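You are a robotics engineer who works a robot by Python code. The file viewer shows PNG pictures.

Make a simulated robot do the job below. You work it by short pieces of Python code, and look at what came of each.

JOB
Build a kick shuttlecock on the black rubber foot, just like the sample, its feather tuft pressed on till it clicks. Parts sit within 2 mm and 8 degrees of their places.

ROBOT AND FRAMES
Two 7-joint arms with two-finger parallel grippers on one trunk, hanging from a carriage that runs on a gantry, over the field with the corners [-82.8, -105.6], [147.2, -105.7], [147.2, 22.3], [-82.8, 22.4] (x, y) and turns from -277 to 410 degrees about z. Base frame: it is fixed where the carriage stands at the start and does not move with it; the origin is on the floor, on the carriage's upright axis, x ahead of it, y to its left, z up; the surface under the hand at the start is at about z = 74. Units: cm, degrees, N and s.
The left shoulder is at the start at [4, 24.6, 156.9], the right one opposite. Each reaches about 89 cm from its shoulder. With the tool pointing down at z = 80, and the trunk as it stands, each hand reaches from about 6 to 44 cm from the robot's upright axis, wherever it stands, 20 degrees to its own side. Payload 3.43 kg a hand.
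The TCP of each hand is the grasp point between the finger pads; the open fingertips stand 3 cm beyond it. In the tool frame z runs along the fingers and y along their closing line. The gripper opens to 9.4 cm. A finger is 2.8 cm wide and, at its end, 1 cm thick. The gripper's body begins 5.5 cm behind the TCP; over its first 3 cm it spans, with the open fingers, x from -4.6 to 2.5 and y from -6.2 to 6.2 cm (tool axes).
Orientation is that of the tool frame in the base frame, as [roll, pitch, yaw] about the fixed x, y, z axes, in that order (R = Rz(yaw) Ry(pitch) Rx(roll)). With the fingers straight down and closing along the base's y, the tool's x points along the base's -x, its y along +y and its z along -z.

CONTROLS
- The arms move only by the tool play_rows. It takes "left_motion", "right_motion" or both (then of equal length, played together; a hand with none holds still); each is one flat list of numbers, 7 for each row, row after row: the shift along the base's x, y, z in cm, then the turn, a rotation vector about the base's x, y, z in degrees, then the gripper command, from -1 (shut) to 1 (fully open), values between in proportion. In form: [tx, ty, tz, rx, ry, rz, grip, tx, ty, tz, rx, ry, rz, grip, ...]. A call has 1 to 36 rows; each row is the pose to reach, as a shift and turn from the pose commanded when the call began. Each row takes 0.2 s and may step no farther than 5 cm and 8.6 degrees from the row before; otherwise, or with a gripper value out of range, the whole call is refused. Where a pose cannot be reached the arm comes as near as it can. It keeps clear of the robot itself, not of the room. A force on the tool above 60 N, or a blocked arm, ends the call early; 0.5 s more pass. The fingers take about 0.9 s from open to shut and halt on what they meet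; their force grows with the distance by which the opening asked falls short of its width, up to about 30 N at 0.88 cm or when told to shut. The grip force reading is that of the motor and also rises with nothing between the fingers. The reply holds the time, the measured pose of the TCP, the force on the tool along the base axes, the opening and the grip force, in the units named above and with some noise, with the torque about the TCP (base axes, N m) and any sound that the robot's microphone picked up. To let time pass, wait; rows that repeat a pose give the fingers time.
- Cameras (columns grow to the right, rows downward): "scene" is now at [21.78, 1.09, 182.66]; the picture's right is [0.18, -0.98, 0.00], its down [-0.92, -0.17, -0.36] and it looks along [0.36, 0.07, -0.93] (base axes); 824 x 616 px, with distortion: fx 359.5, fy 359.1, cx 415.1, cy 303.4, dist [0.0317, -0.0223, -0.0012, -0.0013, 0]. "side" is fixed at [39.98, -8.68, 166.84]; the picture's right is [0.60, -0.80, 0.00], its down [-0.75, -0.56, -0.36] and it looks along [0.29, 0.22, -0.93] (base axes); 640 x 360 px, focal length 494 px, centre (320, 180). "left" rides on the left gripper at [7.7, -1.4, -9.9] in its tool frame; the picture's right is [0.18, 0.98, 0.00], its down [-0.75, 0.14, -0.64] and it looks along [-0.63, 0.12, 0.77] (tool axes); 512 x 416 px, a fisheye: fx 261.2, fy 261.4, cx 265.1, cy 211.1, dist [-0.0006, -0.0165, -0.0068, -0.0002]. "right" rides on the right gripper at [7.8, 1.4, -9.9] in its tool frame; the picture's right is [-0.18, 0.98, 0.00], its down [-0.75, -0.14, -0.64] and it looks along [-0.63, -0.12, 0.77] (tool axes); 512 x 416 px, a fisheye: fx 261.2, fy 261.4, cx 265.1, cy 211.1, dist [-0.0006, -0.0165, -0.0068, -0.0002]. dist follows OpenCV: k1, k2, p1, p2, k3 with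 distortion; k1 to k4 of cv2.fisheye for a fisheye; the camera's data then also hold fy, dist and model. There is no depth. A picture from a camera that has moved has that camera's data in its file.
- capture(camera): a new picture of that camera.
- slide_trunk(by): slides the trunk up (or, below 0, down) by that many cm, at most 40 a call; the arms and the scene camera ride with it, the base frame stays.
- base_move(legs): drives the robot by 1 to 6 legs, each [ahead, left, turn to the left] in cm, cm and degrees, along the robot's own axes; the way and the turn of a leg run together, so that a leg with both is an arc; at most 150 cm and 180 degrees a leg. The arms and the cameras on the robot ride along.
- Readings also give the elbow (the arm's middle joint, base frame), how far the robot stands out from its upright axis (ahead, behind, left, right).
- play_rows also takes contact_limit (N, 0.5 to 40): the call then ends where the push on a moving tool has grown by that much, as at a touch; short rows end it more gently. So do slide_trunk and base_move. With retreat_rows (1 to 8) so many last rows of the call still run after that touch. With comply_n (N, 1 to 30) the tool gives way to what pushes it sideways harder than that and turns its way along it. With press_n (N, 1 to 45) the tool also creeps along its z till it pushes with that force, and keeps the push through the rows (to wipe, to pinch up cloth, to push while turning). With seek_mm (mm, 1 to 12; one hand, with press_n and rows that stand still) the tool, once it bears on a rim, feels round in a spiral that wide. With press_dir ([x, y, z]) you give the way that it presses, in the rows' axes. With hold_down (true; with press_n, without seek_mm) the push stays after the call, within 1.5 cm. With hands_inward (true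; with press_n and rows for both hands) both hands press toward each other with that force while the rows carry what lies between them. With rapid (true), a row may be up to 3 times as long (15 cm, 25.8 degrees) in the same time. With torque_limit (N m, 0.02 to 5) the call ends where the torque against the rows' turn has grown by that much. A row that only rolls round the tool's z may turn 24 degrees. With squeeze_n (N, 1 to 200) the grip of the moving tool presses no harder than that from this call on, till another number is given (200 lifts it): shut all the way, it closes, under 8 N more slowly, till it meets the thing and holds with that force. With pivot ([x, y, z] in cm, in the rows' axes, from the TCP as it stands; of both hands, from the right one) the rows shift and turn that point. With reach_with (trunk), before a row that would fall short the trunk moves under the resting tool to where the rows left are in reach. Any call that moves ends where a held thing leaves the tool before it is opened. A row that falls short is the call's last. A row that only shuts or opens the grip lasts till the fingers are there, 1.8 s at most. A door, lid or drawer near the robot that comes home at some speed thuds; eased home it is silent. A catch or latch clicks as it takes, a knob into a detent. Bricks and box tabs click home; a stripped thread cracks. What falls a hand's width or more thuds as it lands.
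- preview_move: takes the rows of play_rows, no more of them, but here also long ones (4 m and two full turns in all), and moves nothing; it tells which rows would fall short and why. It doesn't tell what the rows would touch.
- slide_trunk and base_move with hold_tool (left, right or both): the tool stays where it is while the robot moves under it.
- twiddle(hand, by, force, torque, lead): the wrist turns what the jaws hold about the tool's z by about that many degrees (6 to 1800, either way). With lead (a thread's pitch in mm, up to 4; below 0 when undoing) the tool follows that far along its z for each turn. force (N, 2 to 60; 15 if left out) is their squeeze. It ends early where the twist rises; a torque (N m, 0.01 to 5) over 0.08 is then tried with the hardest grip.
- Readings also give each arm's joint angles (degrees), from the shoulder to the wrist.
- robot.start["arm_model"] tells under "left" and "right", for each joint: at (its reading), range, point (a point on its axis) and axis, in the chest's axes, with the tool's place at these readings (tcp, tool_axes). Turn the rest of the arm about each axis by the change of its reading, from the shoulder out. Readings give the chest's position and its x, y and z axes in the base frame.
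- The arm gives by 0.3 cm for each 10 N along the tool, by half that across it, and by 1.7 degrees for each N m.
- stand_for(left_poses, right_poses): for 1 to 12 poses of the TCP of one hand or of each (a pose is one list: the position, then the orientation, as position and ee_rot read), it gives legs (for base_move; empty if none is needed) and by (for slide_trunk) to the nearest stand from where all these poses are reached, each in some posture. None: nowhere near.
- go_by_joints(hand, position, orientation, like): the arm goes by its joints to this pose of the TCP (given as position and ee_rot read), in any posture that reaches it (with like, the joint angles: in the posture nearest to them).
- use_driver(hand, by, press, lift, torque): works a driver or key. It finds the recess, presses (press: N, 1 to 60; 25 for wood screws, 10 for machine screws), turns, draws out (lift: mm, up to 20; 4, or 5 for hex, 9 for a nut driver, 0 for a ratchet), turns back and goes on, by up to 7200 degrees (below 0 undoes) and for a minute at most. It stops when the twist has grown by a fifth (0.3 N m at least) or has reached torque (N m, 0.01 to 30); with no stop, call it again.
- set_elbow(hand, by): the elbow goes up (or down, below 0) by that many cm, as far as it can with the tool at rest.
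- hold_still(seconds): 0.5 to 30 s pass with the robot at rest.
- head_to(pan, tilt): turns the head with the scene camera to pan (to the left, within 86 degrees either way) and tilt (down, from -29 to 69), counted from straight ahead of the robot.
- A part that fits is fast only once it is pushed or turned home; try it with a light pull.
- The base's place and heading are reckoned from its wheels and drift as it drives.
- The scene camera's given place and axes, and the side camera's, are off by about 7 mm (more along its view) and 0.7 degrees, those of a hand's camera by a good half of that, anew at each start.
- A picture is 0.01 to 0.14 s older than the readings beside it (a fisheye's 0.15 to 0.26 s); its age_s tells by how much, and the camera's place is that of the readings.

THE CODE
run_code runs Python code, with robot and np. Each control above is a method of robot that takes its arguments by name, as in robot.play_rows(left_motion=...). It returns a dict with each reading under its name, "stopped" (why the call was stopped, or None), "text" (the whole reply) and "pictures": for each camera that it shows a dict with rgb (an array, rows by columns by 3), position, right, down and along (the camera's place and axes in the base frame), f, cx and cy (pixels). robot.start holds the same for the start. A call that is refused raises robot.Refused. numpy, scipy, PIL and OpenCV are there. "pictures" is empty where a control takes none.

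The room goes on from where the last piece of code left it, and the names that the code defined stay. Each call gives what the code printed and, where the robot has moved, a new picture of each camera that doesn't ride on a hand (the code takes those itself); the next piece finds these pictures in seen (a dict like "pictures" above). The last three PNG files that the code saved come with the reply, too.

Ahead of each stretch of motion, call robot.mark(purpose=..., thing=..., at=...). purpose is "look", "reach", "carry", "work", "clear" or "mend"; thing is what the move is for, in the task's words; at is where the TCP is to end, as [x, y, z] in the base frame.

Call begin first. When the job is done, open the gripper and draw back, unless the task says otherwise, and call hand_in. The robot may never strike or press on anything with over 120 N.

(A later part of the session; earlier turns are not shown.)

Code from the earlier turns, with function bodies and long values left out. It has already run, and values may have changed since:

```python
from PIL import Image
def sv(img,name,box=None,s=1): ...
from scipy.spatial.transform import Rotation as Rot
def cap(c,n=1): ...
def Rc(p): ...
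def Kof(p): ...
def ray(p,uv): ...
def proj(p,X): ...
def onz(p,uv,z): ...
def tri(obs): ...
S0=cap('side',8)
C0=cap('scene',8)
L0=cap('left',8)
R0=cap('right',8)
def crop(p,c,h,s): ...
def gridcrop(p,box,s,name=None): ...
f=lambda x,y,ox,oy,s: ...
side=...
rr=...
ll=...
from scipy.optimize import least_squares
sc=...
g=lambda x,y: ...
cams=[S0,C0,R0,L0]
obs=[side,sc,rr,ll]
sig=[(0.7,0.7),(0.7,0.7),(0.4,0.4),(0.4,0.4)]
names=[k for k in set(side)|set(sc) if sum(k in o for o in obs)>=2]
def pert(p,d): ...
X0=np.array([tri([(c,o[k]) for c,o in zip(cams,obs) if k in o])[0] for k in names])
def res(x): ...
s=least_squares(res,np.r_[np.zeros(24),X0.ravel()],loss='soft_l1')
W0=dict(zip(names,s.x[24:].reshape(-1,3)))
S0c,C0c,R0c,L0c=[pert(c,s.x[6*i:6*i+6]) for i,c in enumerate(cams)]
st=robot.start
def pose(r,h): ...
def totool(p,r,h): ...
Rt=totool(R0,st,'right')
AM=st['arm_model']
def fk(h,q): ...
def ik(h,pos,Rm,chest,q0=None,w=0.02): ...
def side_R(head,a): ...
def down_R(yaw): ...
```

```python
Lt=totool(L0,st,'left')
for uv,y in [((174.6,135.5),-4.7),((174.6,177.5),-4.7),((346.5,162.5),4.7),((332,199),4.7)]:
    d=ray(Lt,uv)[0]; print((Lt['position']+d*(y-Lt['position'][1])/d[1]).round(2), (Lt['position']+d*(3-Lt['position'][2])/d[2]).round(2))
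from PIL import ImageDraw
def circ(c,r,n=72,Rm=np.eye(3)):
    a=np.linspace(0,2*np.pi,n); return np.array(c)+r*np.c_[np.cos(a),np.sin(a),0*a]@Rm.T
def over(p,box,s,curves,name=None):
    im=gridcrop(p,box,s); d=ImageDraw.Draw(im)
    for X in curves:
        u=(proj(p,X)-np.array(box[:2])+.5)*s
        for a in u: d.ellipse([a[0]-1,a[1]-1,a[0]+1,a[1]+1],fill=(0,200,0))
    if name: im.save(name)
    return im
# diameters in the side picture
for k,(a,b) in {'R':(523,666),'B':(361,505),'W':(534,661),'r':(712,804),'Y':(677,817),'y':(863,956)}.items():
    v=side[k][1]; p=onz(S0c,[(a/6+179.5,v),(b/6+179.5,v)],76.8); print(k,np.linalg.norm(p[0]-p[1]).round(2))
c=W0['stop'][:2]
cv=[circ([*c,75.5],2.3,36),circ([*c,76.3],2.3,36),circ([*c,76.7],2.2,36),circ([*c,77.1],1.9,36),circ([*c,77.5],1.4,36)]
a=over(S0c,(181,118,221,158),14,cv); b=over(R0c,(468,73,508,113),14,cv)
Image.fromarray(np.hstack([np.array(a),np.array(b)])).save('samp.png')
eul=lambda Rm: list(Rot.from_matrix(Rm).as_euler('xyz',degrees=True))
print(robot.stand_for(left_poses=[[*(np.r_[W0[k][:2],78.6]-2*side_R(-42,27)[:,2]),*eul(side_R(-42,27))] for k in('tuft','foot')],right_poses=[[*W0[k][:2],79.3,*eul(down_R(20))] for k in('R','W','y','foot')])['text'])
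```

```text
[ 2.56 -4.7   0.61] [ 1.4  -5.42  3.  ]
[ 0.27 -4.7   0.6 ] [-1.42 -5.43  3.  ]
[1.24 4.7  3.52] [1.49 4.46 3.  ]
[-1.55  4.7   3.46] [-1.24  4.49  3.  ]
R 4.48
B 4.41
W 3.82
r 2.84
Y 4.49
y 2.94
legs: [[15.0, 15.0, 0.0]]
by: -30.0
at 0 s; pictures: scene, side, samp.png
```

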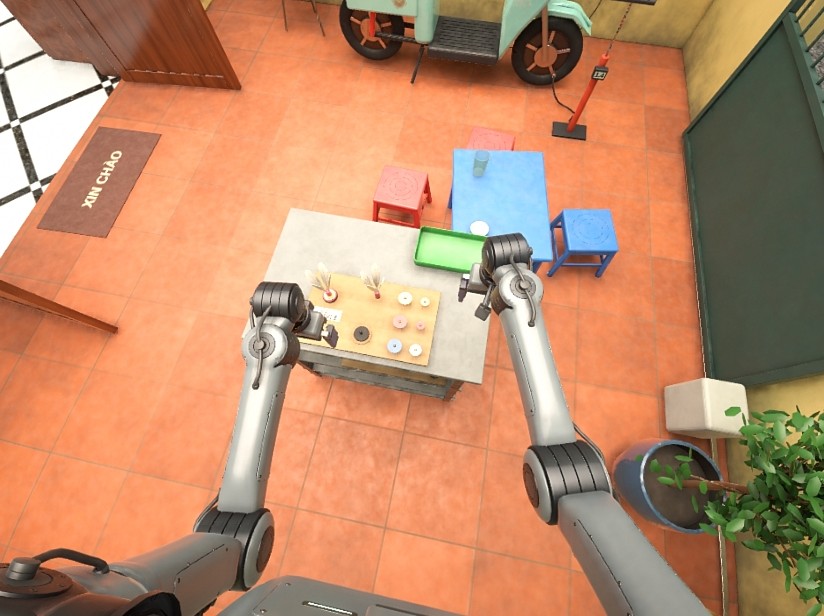

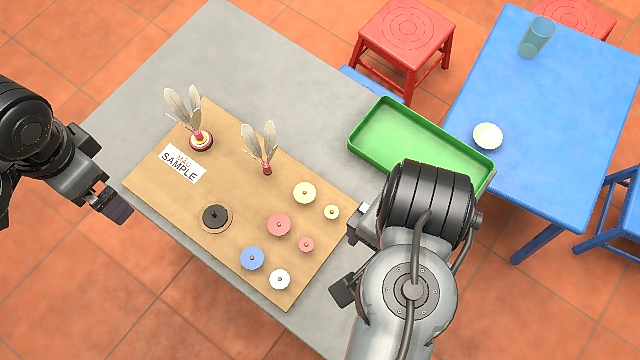

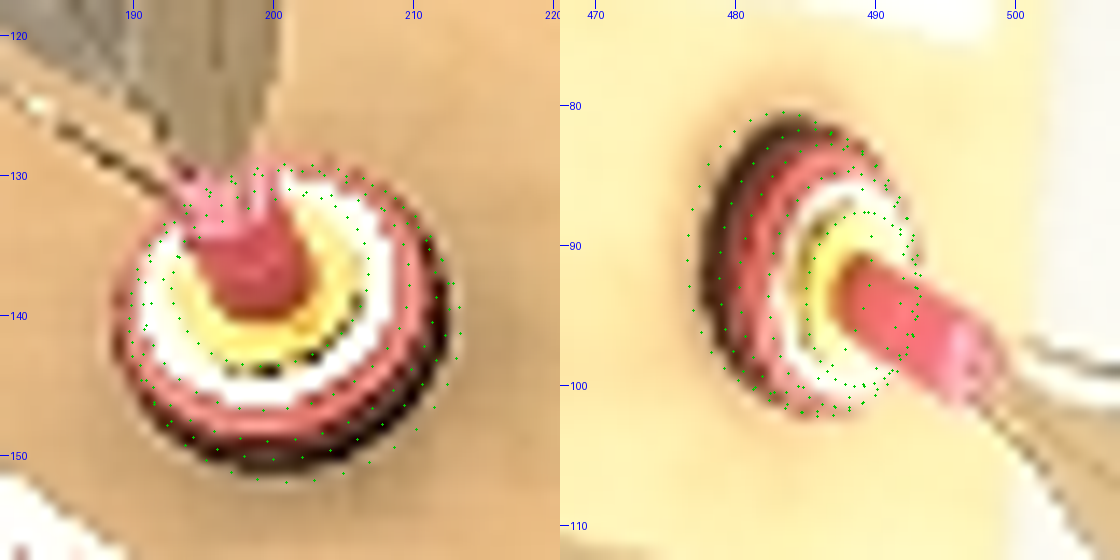

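```python
chest=np.array([17,13,139.])
for nm,p,Rm in [('wait',[41,40,91],side_R(-33,27)),('tuft',np.r_[W0['tuft'][:2],78.5]-2*side_R(-33,27)[:,2],side_R(-33,27)),('foot',np.r_[W0['foot'][:2],79.5]-2*side_R(-33,27)[:,2],side_R(-33,27))]:
    q0=np.array(AM['left']['at']); q0[6]=150; q0[5]=-30
    o=ik('left',np.array(p),Rm,chest,q0); print(nm,o[0].round(0),round(o[1],2),o[2][3].round(0))
robot.mark(purpose='reach',thing='large red disc',at=[55.3,13.1,79.3])
r=robot.base_move(legs=[[17,13,0]],hold_tool='both'); print(r['text'])
if not r['stopped']:
    r=robot.slide_trunk(by=-18); print(r['text'])
    R1=cap('right',4); L1=cap('left',4); r1=r
    sv(R1['rgb'],'r.png',s=2); sv(L1['rgb'],'l.png',s=2)
```

```text
wait [-33. -16.  50. 111. -81. -10. 169.] 0.65 [  5.  30. 110.]
tuft [-13.  -3.   1.  79. -30.  -7. 164.] 0.0 [ 16.  36. 105.]
foot [-34.   1.  -1.  94. -28.  -1. 166.] 0.0 [  5.  38. 109.]
t: 5.0
left_position: [39.66, 29.37, 106.43]
left_ee_rot: [-180.0, -0.1, -180.0]
left_contact_force: [0.0, -0.6, 0.4]
left_ft_torque: [0.0, 0.03, 0.02]
left_gripper_width: 9.4
left_finger_force: 0.0
left_joint angles: [-29.8, 13.6, -22.0, 125.3, 3.9, -92.8, 21.8]
left_elbow: [6.9, 44.25, 126.5]
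right_position: [55.65, -7.89, 107.93]
right_ee_rot: [-179.9, 0.0, -179.9]
right_contact_force: [-0.1, 0.1, -0.2]
right_ft_torque: [0.0, -0.04, -0.02]
right_gripper_width: 9.42
right_finger_force: 0.1
right_joint angles: [-7.1, -0.6, -4.1, 108.2, -5.7, -101.3, 9.6]
right_elbow: [19.68, -10.99, 122.79]
trunk travel left (down, up): [-72.2, 5.9]
robot x, y, heading: [16.8, 12.71, -0.0]
stands out: [43.4, 17.6, 38.4, 30.4]
chest position: [16.77, 12.94, 156.87]
chest axes: [[1.0, 0.0016, 0.0], [-0.0016, 1.0, 0.0001], [0.0, -0.0001, 1.0]]
head pan, tilt: [10.6, 68.8]
t: 7.8
left_position: [39.52, 29.3, 88.38]
left_ee_rot: [-180.0, -0.1, -180.0]
left_contact_force: [-0.5, -0.2, -0.2]
left_ft_torque: [0.01, 0.0, -0.01]
left_gripper_width: 9.4
left_finger_force: 0.1
left_joint angles: [-29.8, 13.7, -22.1, 125.4, 4.1, -92.8, 21.7]
left_elbow: [6.62, 44.54, 108.54]
right_position: [55.72, -7.75, 89.95]
right_ee_rot: [-179.9, 0.0, -179.9]
right_contact_force: [-0.1, 0.5, 0.2]
right_ft_torque: [0.0, 0.0, -0.02]
right_gripper_width: 9.42
right_finger_force: 0.1
right_joint angles: [-7.0, -0.7, -4.0, 108.2, -6.0, -101.3, 9.7]
right_elbow: [19.62, -10.76, 104.81]
trunk travel left (down, up): [-54.2, 23.9]
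robot x, y, heading: [16.81, 12.71, -0.0]
stands out: [43.4, 17.6, 38.4, 30.4]
chest position: [16.82, 12.93, 138.93]
chest axes: [[1.0, 0.0016, 0.0], [-0.0016, 1.0, 0.0], [0.0, 0.0, 1.0]]
head pan, tilt: [10.6, 68.8]
at 8 s; pictures: scene, side, r.png, l.png
```

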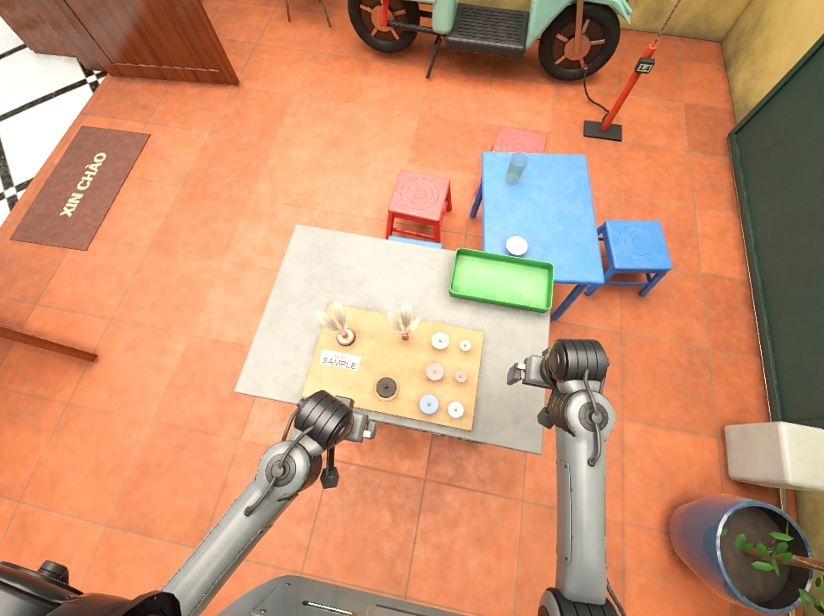

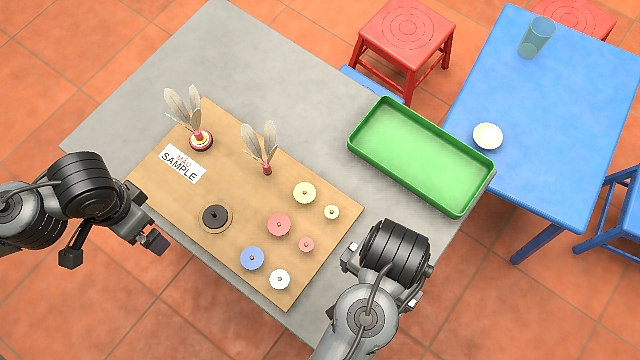

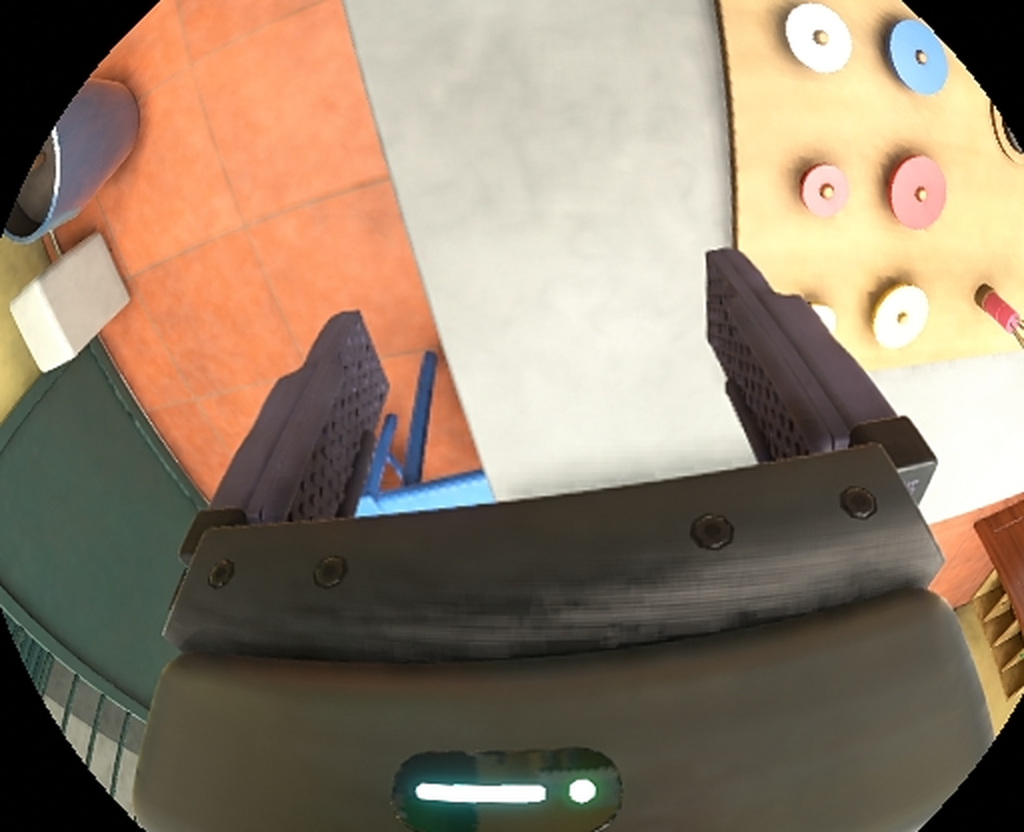

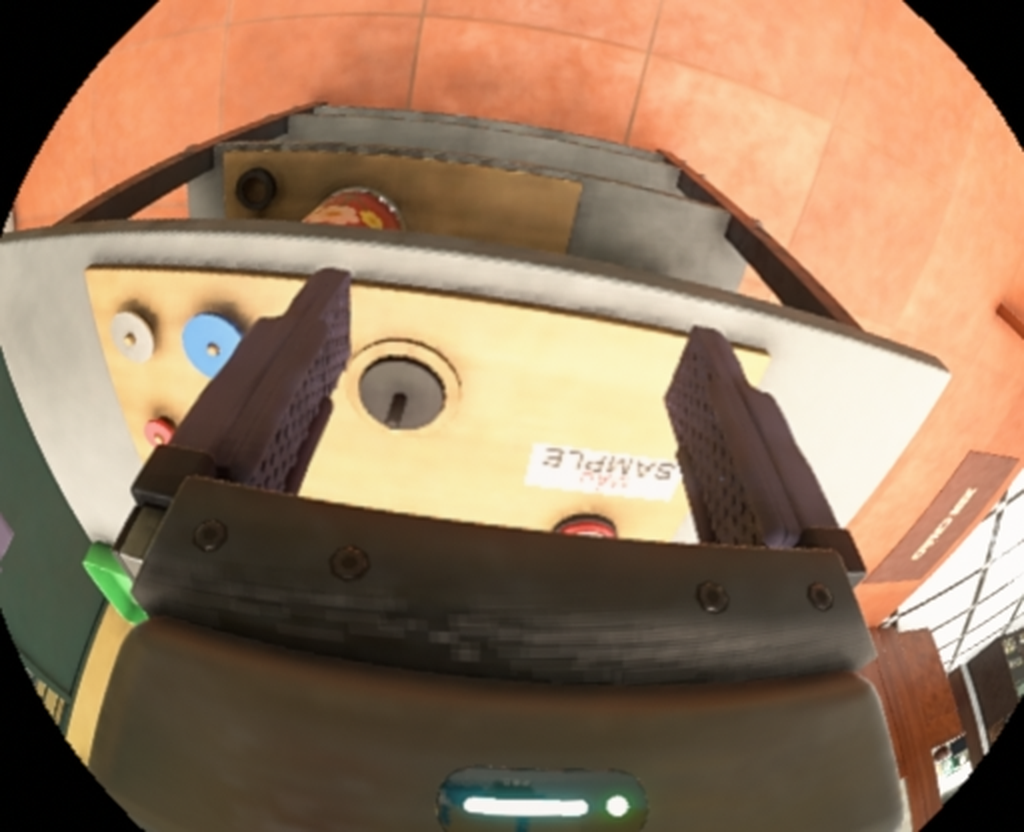

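```python
from scipy.spatial.transform import Slerp
from scipy.interpolate import PchipInterpolator
chest=np.array([16.8,12.93,138.93])
def scan(h,pos,Rm):
    m=AM[h]; out=[]
    for j2 in (-15,-5,5,15,25,35,45,55,65):
        def r(q):
            qq=np.r_[q[0],j2,q[1:]]; p,Q,_=fk(h,qq); return np.r_[p+chest-pos, 30*Rot.from_matrix(Q@Rm.T).as_rotvec()]
        s=least_squares(r,[-15,-j2*0.8,85,-20,-10,175]); q=np.r_[s.x[0],j2,s.x[1:]]; q[6]=(q[6]+180)%360-180
        out.append((q.round(0).astype(int).tolist(),round(np.linalg.norm(s.fun),2),(fk(h,q)[2][3]+chest).round(0).tolist()))
    return out
for nm,p,Rm in [('wait',np.array([44,40,90]),side_R(-45,45)),('tuft',np.r_[W0['tuft'][:2],78.5]-2*side_R(-35,25)[:,2],side_R(-35,25)),('foot',np.r_[W0['foot'][:2],79.5]-2*side_R(-35,25)[:,2],side_R(-35,25))]:
    print(nm)
    for o in scan('left',p,Rm): print('  ',o)
gridcrop(seen['side'],(0,140,180,290),6,'s.png'); gridcrop(L1,(150,150,270,240),8,'l.png')
```

```text
wait
   ([-15, -15, 55, 113, -102, -40, -179], np.float64(0.0), [14.0, 31.0, 106.0])
   ([-27, -5, 41, 115, -86, -32, -177], np.float64(0.0), [8.0, 37.0, 108.0])
   ([-34, 5, 31, 117, -74, -25, -173], np.float64(0.0), [4.0, 42.0, 109.0])
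   ([-39, 15, 23, 118, -62, -20, -169], np.float64(0.0), [3.0, 48.0, 112.0])
   ([-42, 25, 16, 119, -51, -17, -165], np.float64(0.0), [3.0, 53.0, 114.0])
   ([-45, 35, 10, 120, -41, -13, -161], np.float64(0.0), [4.0, 57.0, 117.0])
   ([-46, 45, 3, 120, -30, -11, -156], np.float64(0.0), [6.0, 62.0, 120.0])
   ([-46, 55, -4, 121, -19, -10, -152], np.float64(0.0), [9.0, 65.0, 123.0])
   ([-43, 65, -15, 121, -9, -9, -147], np.float64(0.0), [13.0, 68.0, 126.0])
tuft
   ([-9, -15, 22, 74, -45, -14, 148], np.float64(0.0), [18.0, 30.0, 106.0])
   ([-12, -5, 6, 76, -36, -7, 160], np.float64(0.0), [17.0, 35.0, 105.0])
   ([-12, 5, -8, 77, -25, -1, 172], np.float64(0.0), [17.0, 40.0, 105.0])
   ([-9, 15, -23, 79, -12, 2, -175], np.float64(0.0), [19.0, 45.0, 106.0])
   ([-2, 25, -43, 79, 3, 3, -160], np.float64(0.0), [22.0, 50.0, 107.0])
   ([23, 35, -90, 77, 31, -4, -131], np.float64(0.27), [32.0, 54.0, 112.0])
   ([25, 45, -90, 90, 26, -7, -130], np.float64(5.5), [32.0, 59.0, 115.0])
   ([26, 55, -90, 100, 22, -7, -129], np.float64(11.04), [31.0, 64.0, 119.0])
   ([27, 65, -90, 109, 19, -7, -128], np.float64(16.68), [29.0, 67.0, 124.0])
foot
   ([-29, -15, 21, 90, -51, -8, 151], np.float64(0.0), [7.0, 30.0, 109.0])
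   ([-32, -5, 8, 92, -40, -2, 159], np.float64(0.0), [5.0, 35.0, 109.0])
   ([-33, 5, -3, 93, -28, 3, 168], np.float64(0.0), [5.0, 40.0, 109.0])
   ([-31, 15, -15, 94, -15, 5, 177], np.float64(0.0), [6.0, 46.0, 109.0])
   ([-27, 25, -28, 94, -1, 6, -173], np.float64(0.0), [9.0, 51.0, 110.0])
   ([-18, 35, -48, 94, 15, 5, -162], np.float64(0.0), [14.0, 55.0, 111.0])
   ([9, 45, -90, 94, 41, -3, -142], np.float64(1.06), [25.0, 59.0, 113.0])
   ([11, 55, -90, 104, 35, -4, -141], np.float64(6.27), [25.0, 64.0, 117.0])
   ([13, 65, -90, 112, 30, -4, -139], np.float64(11.57), [25.0, 67.0, 122.0])
at 8 s; pictures: s.png, l.png
```

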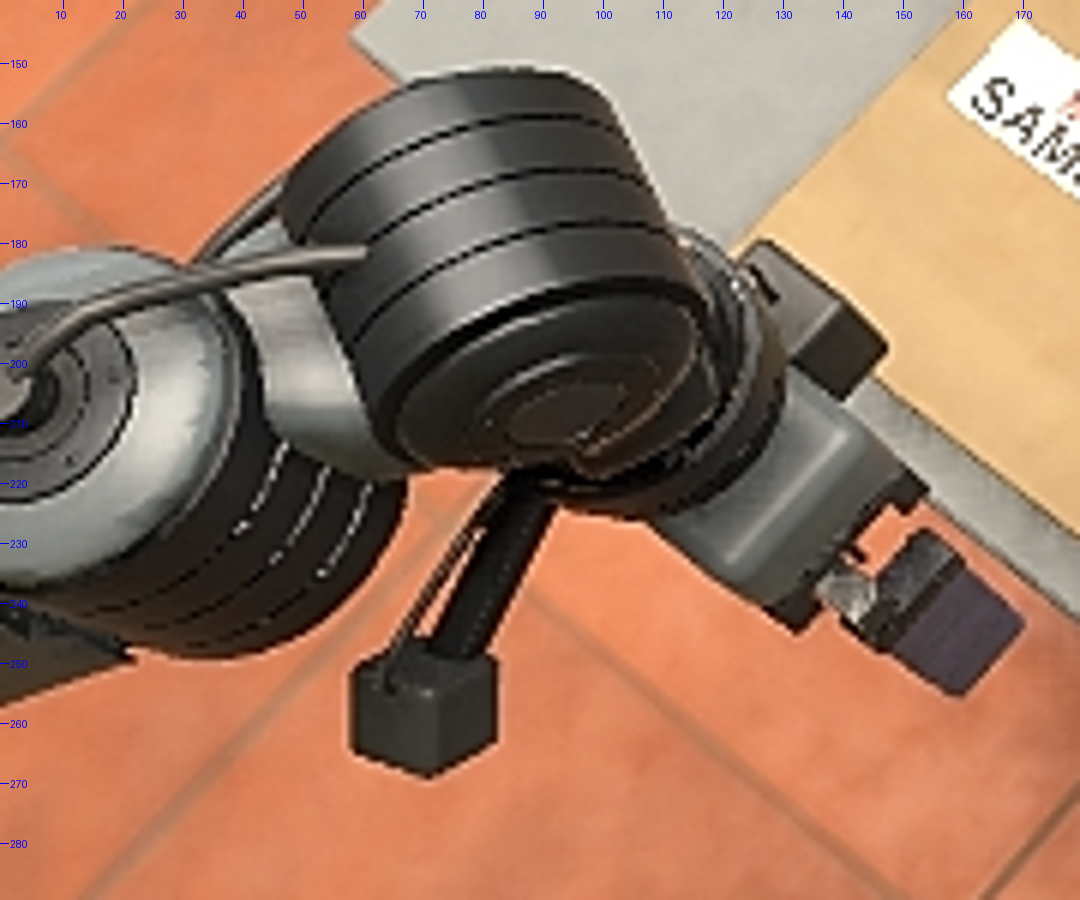

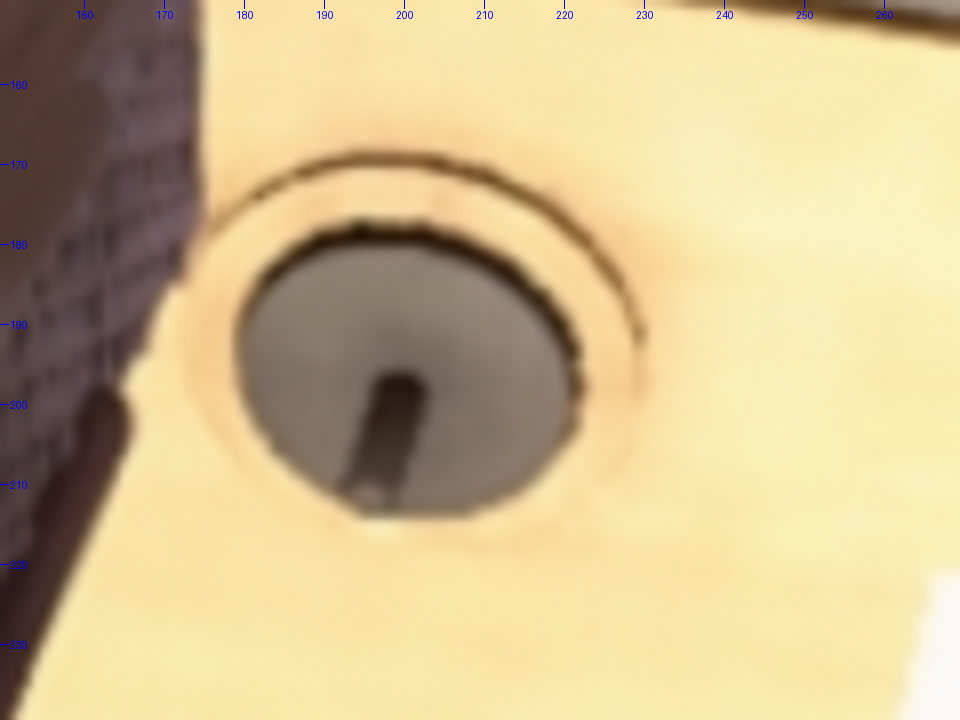

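```python
def low_R(head,a):
    Rm=side_R(head,a).copy(); Rm[:,0]*=-1; Rm[:,1]*=-1; return Rm
CMD={h:[*pose(r1,h),9.4] for h in('left','right')}
last=r1
def ease(n):
    t=np.arange(1,n+1)/n; return 0.5*(1-np.cos(np.pi*t))*0.7+0.3*t
def path(h,wps,Rm=None,w=None,n=10,wspan=(0,1),lin=False):
    p0,R0_,w0=CMD[h]; pts=np.array([p0]+[np.array(x,float) for x in wps])
    d=np.r_[0,np.cumsum(np.linalg.norm(np.diff(pts,axis=0),axis=1)+1e-6)]; d/=d[-1]
    s=np.arange(1,n+1)/n if lin else ease(n)
    P=PchipInterpolator(d,pts)(s)
    Rm=R0_ if Rm is None else Rm; w=w0 if w is None else w
    rv=Rot.from_matrix(Rm@R0_.T).as_rotvec(degrees=True)
    u=np.clip((np.arange(1,n+1)/n-wspan[0])/(wspan[1]-wspan[0]),0,1)
    return np.c_[P-p0,s[:,None]*rv,np.clip((w0+(w-w0)*u)/4.7-1,-1,1)]
def play(left=None,right=None,quiet=False,**kw):
    global last
    a={}
    if left is not None: a['left_motion']=[float(x) for x in np.ravel(left)]
    if right is not None: a['right_motion']=[float(x) for x in np.ravel(right)]
    r=robot.play_rows(**a,**kw); last=r
    for h,rows in(('left',left),('right',right)):
        if rows is None: continue
        e=np.array(rows)[-1]
        if r['stopped'] or 'press_n' in kw: CMD[h]=[*pose(r,h),(e[6]+1)*4.7]
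        else: CMD[h]=[CMD[h][0]+e[:3],Rot.from_rotvec(e[3:6],degrees=True).as_matrix()@CMD[h][1],(e[6]+1)*4.7]
    if not quiet:
        skip=('joint','elbow','trunk','robot x','stands','chest','head')+(() if left is not None else ('left_',))+(() if right is not None else ('right_',))
        print('\n'.join(l for l in r['text'].split('\n') if not any(s in l.split(':')[0] for s in skip)))
    return r
RL=low_R(-37,34); RR=down_R(20)
lrows=path('left',[[43.5,40.5,86]],RL,4.0,n=12)
rrows=path('right',[[55.6,11.5,86]],RR,5.8,n=12)
print(robot.preview_move(left_motion=lrows.ravel().tolist(),right_motion=rrows.ravel().tolist())['text'])
# later left path, preview only
p0=CMD['left'][0]; rv=lrows[-1,3:6]
tg=np.r_[W0['tuft'][:2],78.55]-2.1*RL[:,2]; fg=np.r_[W0['foot'][:2],79.4]-2.1*RL[:,2]
pv=[np.r_[p-p0,rv,0] for p in [np.array([43.5,40.5,86]),tg-8*RL[:,2],tg,tg+[0,0,4],fg+[0,0,3],fg]]
print(robot.preview_move(left_motion=np.ravel(pv).tolist())['text'])
p0=CMD['right'][0]; rv=rrows[-1,3:6]
pv=[np.r_[np.r_[W0[k][:2],79]-p0,rv,0] for k in('R','foot','W','foot','y','foot')]
print(robot.preview_move(right_motion=np.ravel(pv).tolist())['text'])
```

```text
every row is in reach
every row is in reach
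every row is in reach
at 8 s; pictures: scene, side
```

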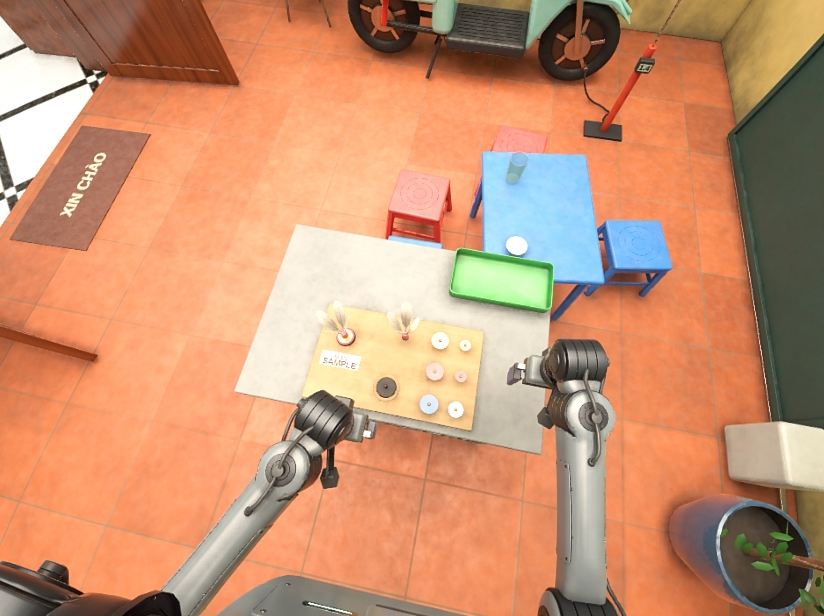

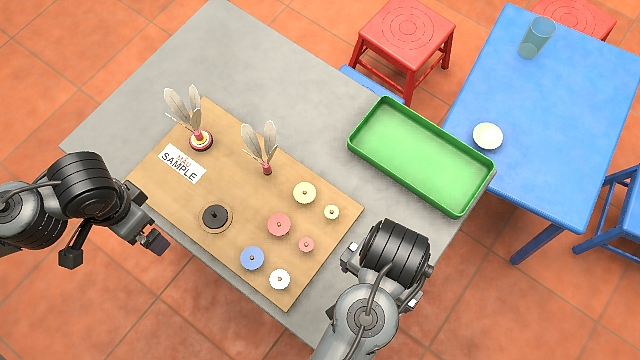

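```python
robot.mark(purpose='reach',thing='large red disc',at=[55.6,11.5,86])
r2=play(left=lrows,right=rrows)
R2=cap('right',6); L2=cap('left',6)
sv(R2['rgb'],'r.png',s=2); sv(L2['rgb'],'l.png',s=2)
```

```text
t: 10.7
left_position: [43.57, 40.52, 85.93]
left_ee_rot: [-179.4, 56.1, 143.5]
left_contact_force: [-0.2, 0.1, -0.4]
left_ft_torque: [0.02, 0.0, 0.0]
left_gripper_width: 4.01
left_finger_force: 0.1
right_position: [55.45, 11.52, 86.0]
right_ee_rot: [-179.8, 0.1, -160.0]
right_contact_force: [-0.3, -0.1, 0.1]
right_ft_torque: [0.01, 0.02, 0.0]
right_gripper_width: 5.78
right_finger_force: 0.0
at 11 s; pictures: scene, side, r.png, l.png
```

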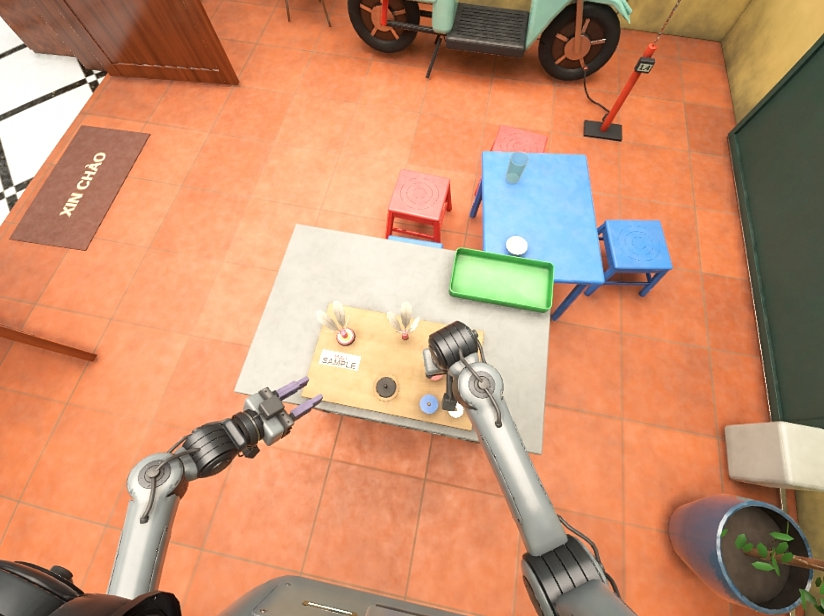

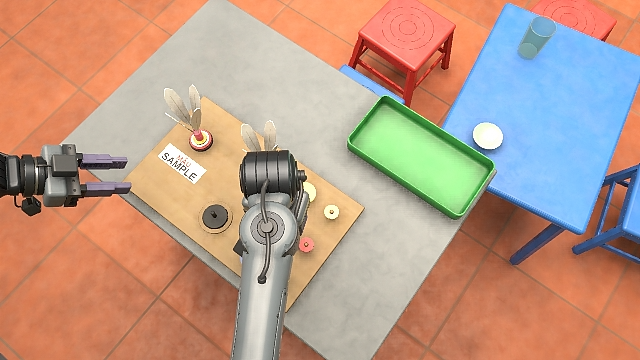

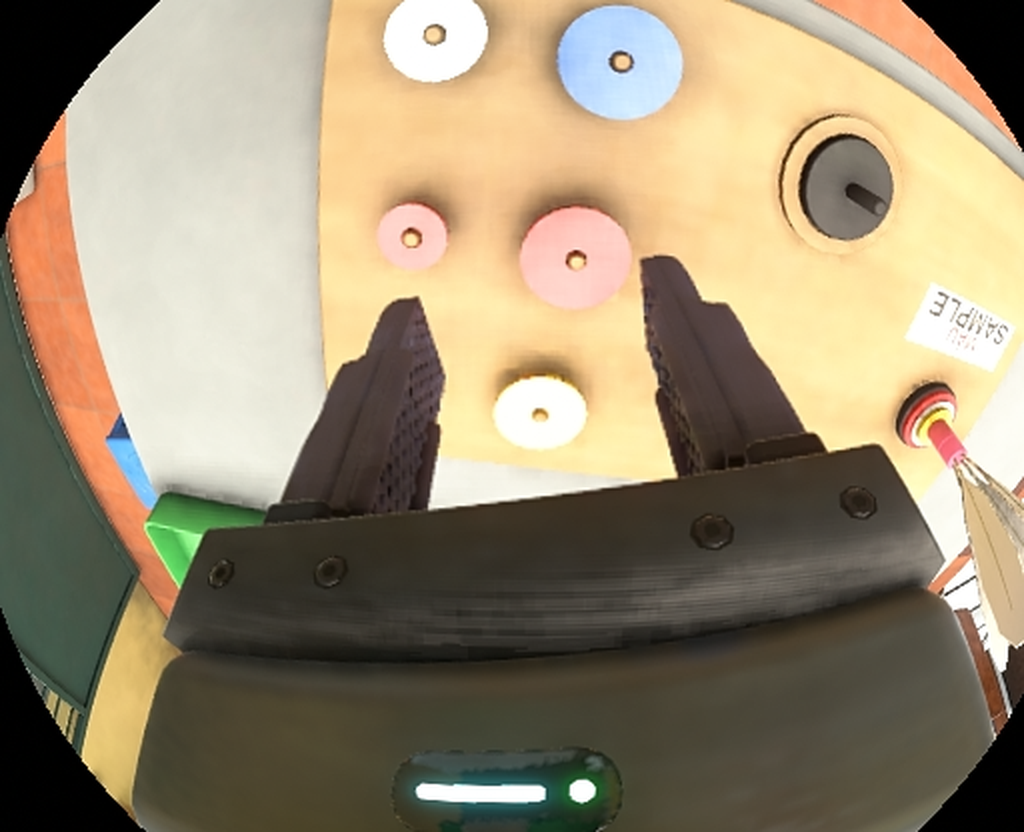

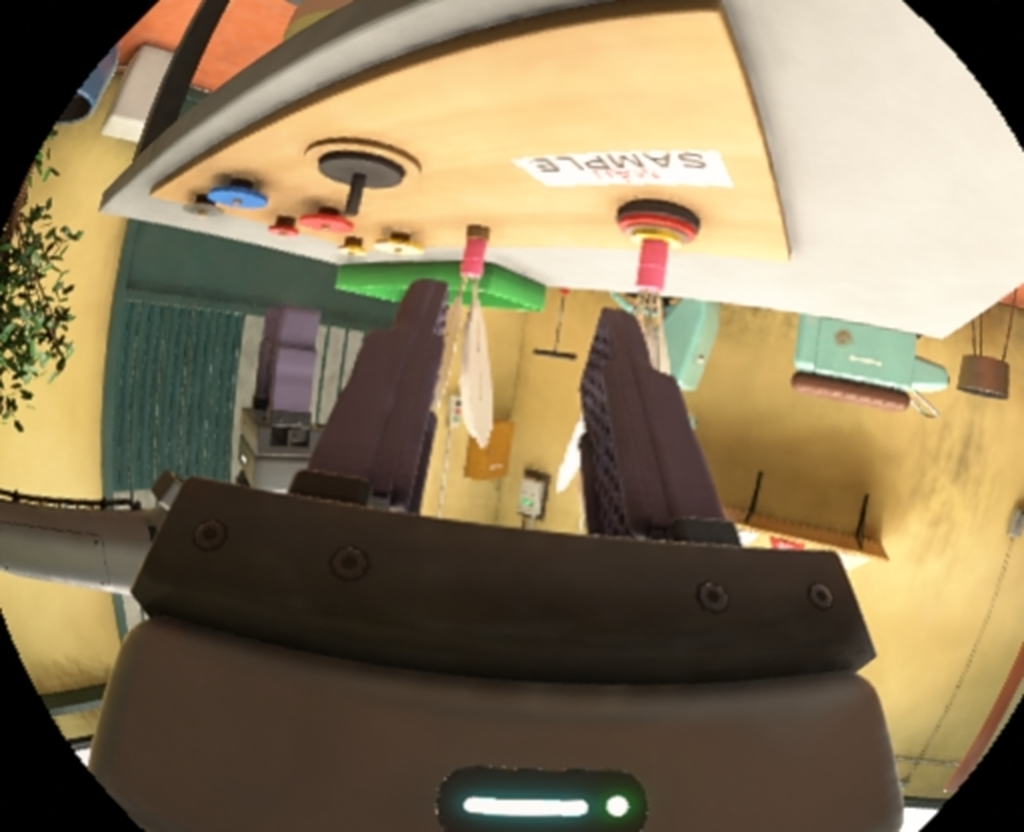

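```python
a=gridcrop(R2,(435,180,495,245),12); b=gridcrop(L2,(298,90,358,155),12)
Image.fromarray(np.hstack([np.array(a),np.array(b)])).save('samp.png')
gridcrop(R2,(180,0,460,235),5,'r.png')
gridcrop(L2,(80,55,270,160),7,'l.png')
```

```text
at 11 s; pictures: samp.png, r.png, l.png
```

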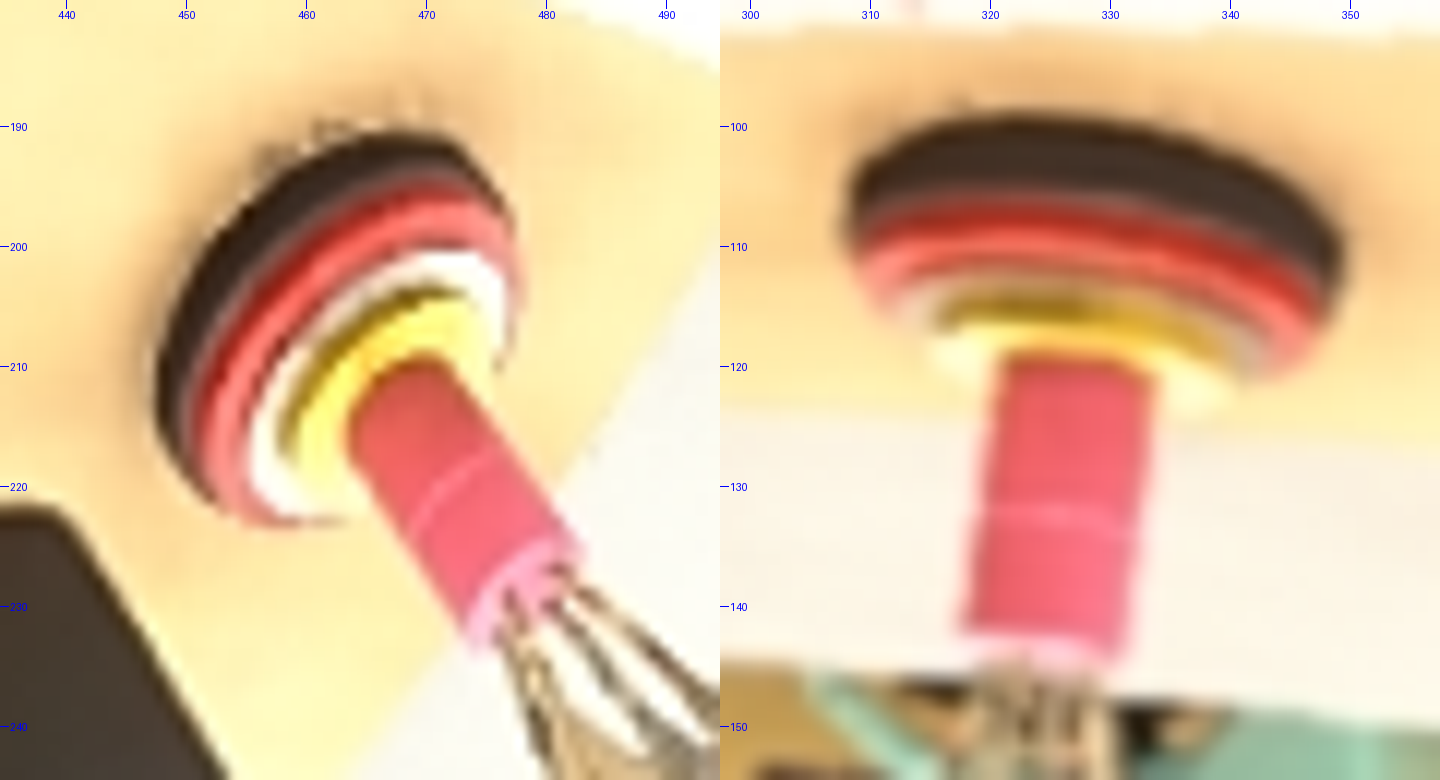

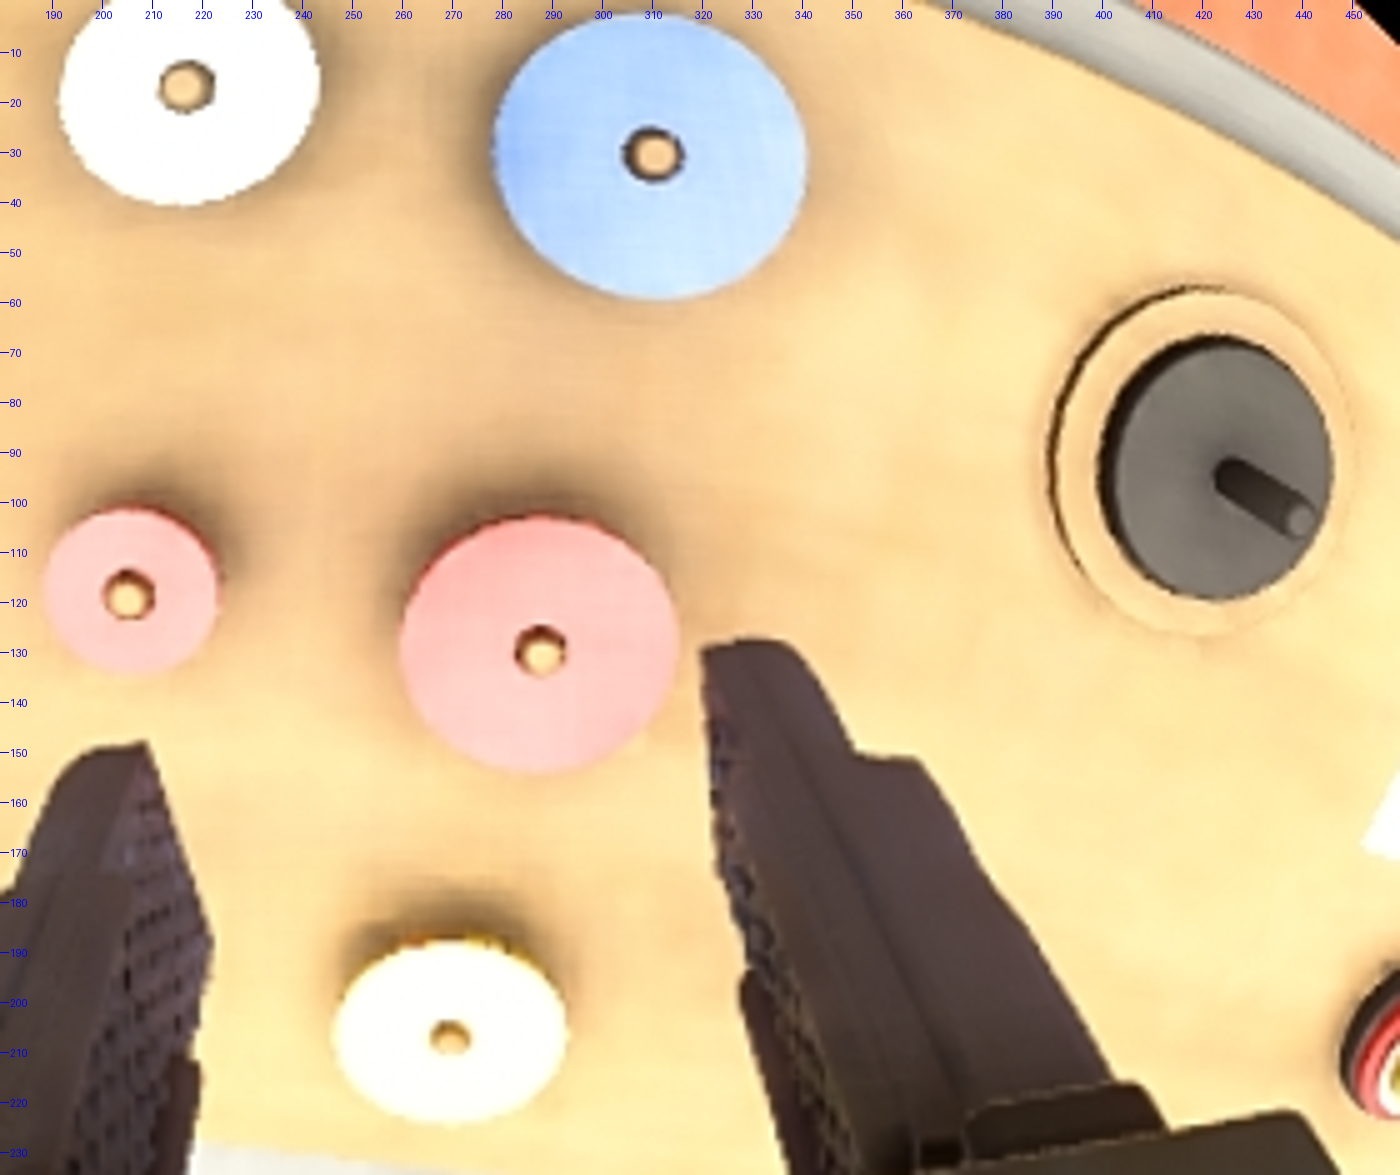

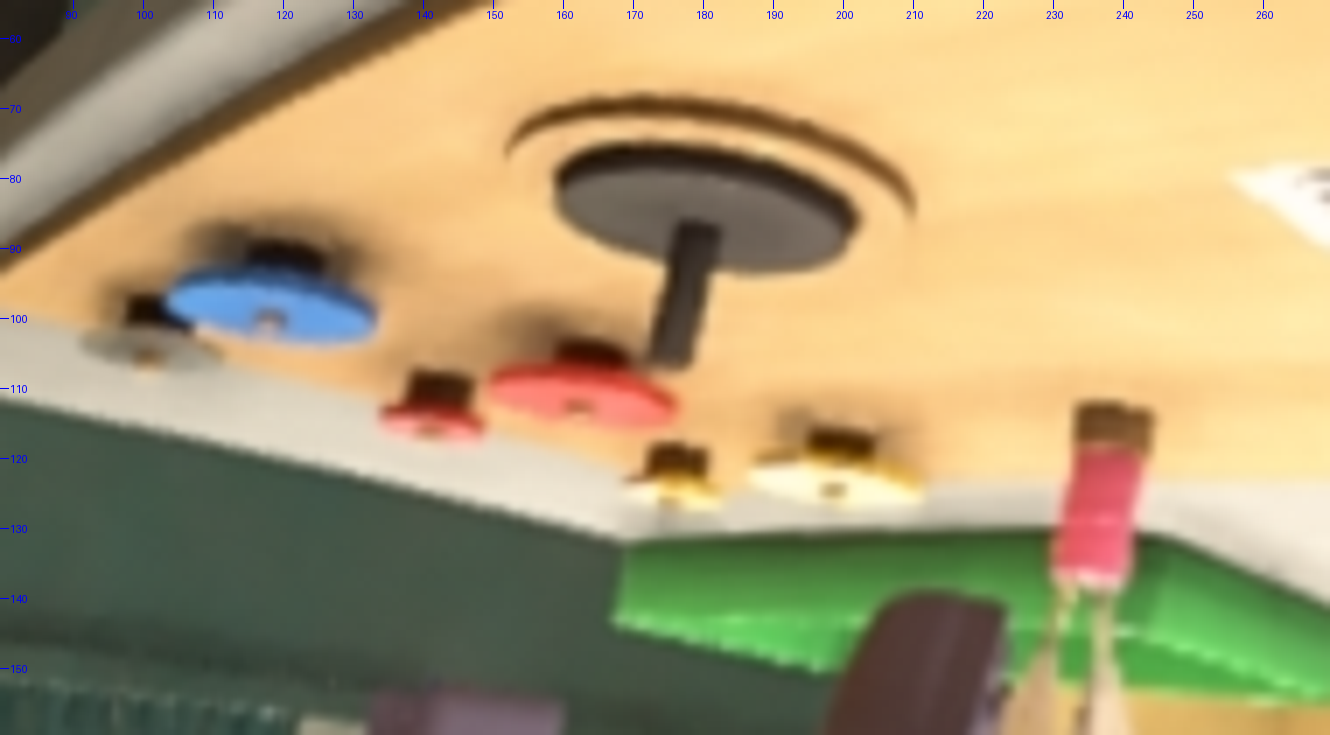

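```python
for i in range(3):
    q=robot.capture(camera='right'); print(q['pictures']['right']['position'],q['pictures']['right']['along'],list(q.keys()))
gridcrop(R1,(380,0,512,190),6,'r.png')
a=gridcrop(L1,(35,120,135,235),7); b=gridcrop(L1,(250,160,395,275),7)
Image.fromarray(np.hstack([np.array(a),np.array(b)])).save('l.png')
a=gridcrop(L2,(250,0,405,200),5); b=gridcrop(R2,(440,0,512,200),5)
Image.fromarray(np.hstack([np.array(a),np.array(b)])).save('l2.png')
```

```text
[47.71 10.33 95.71] [ 0.6331  0.1014 -0.7674] ['stopped', 'text', 'taken', 'pictures']
[47.71 10.33 95.71] [ 0.6331  0.1014 -0.7674] ['stopped', 'text', 'taken', 'pictures']
[47.71 10.33 95.71] [ 0.6331  0.1014 -0.7674] ['stopped', 'text', 'taken', 'pictures']
at 11 s; pictures: r.png, l.png, l2.png
```

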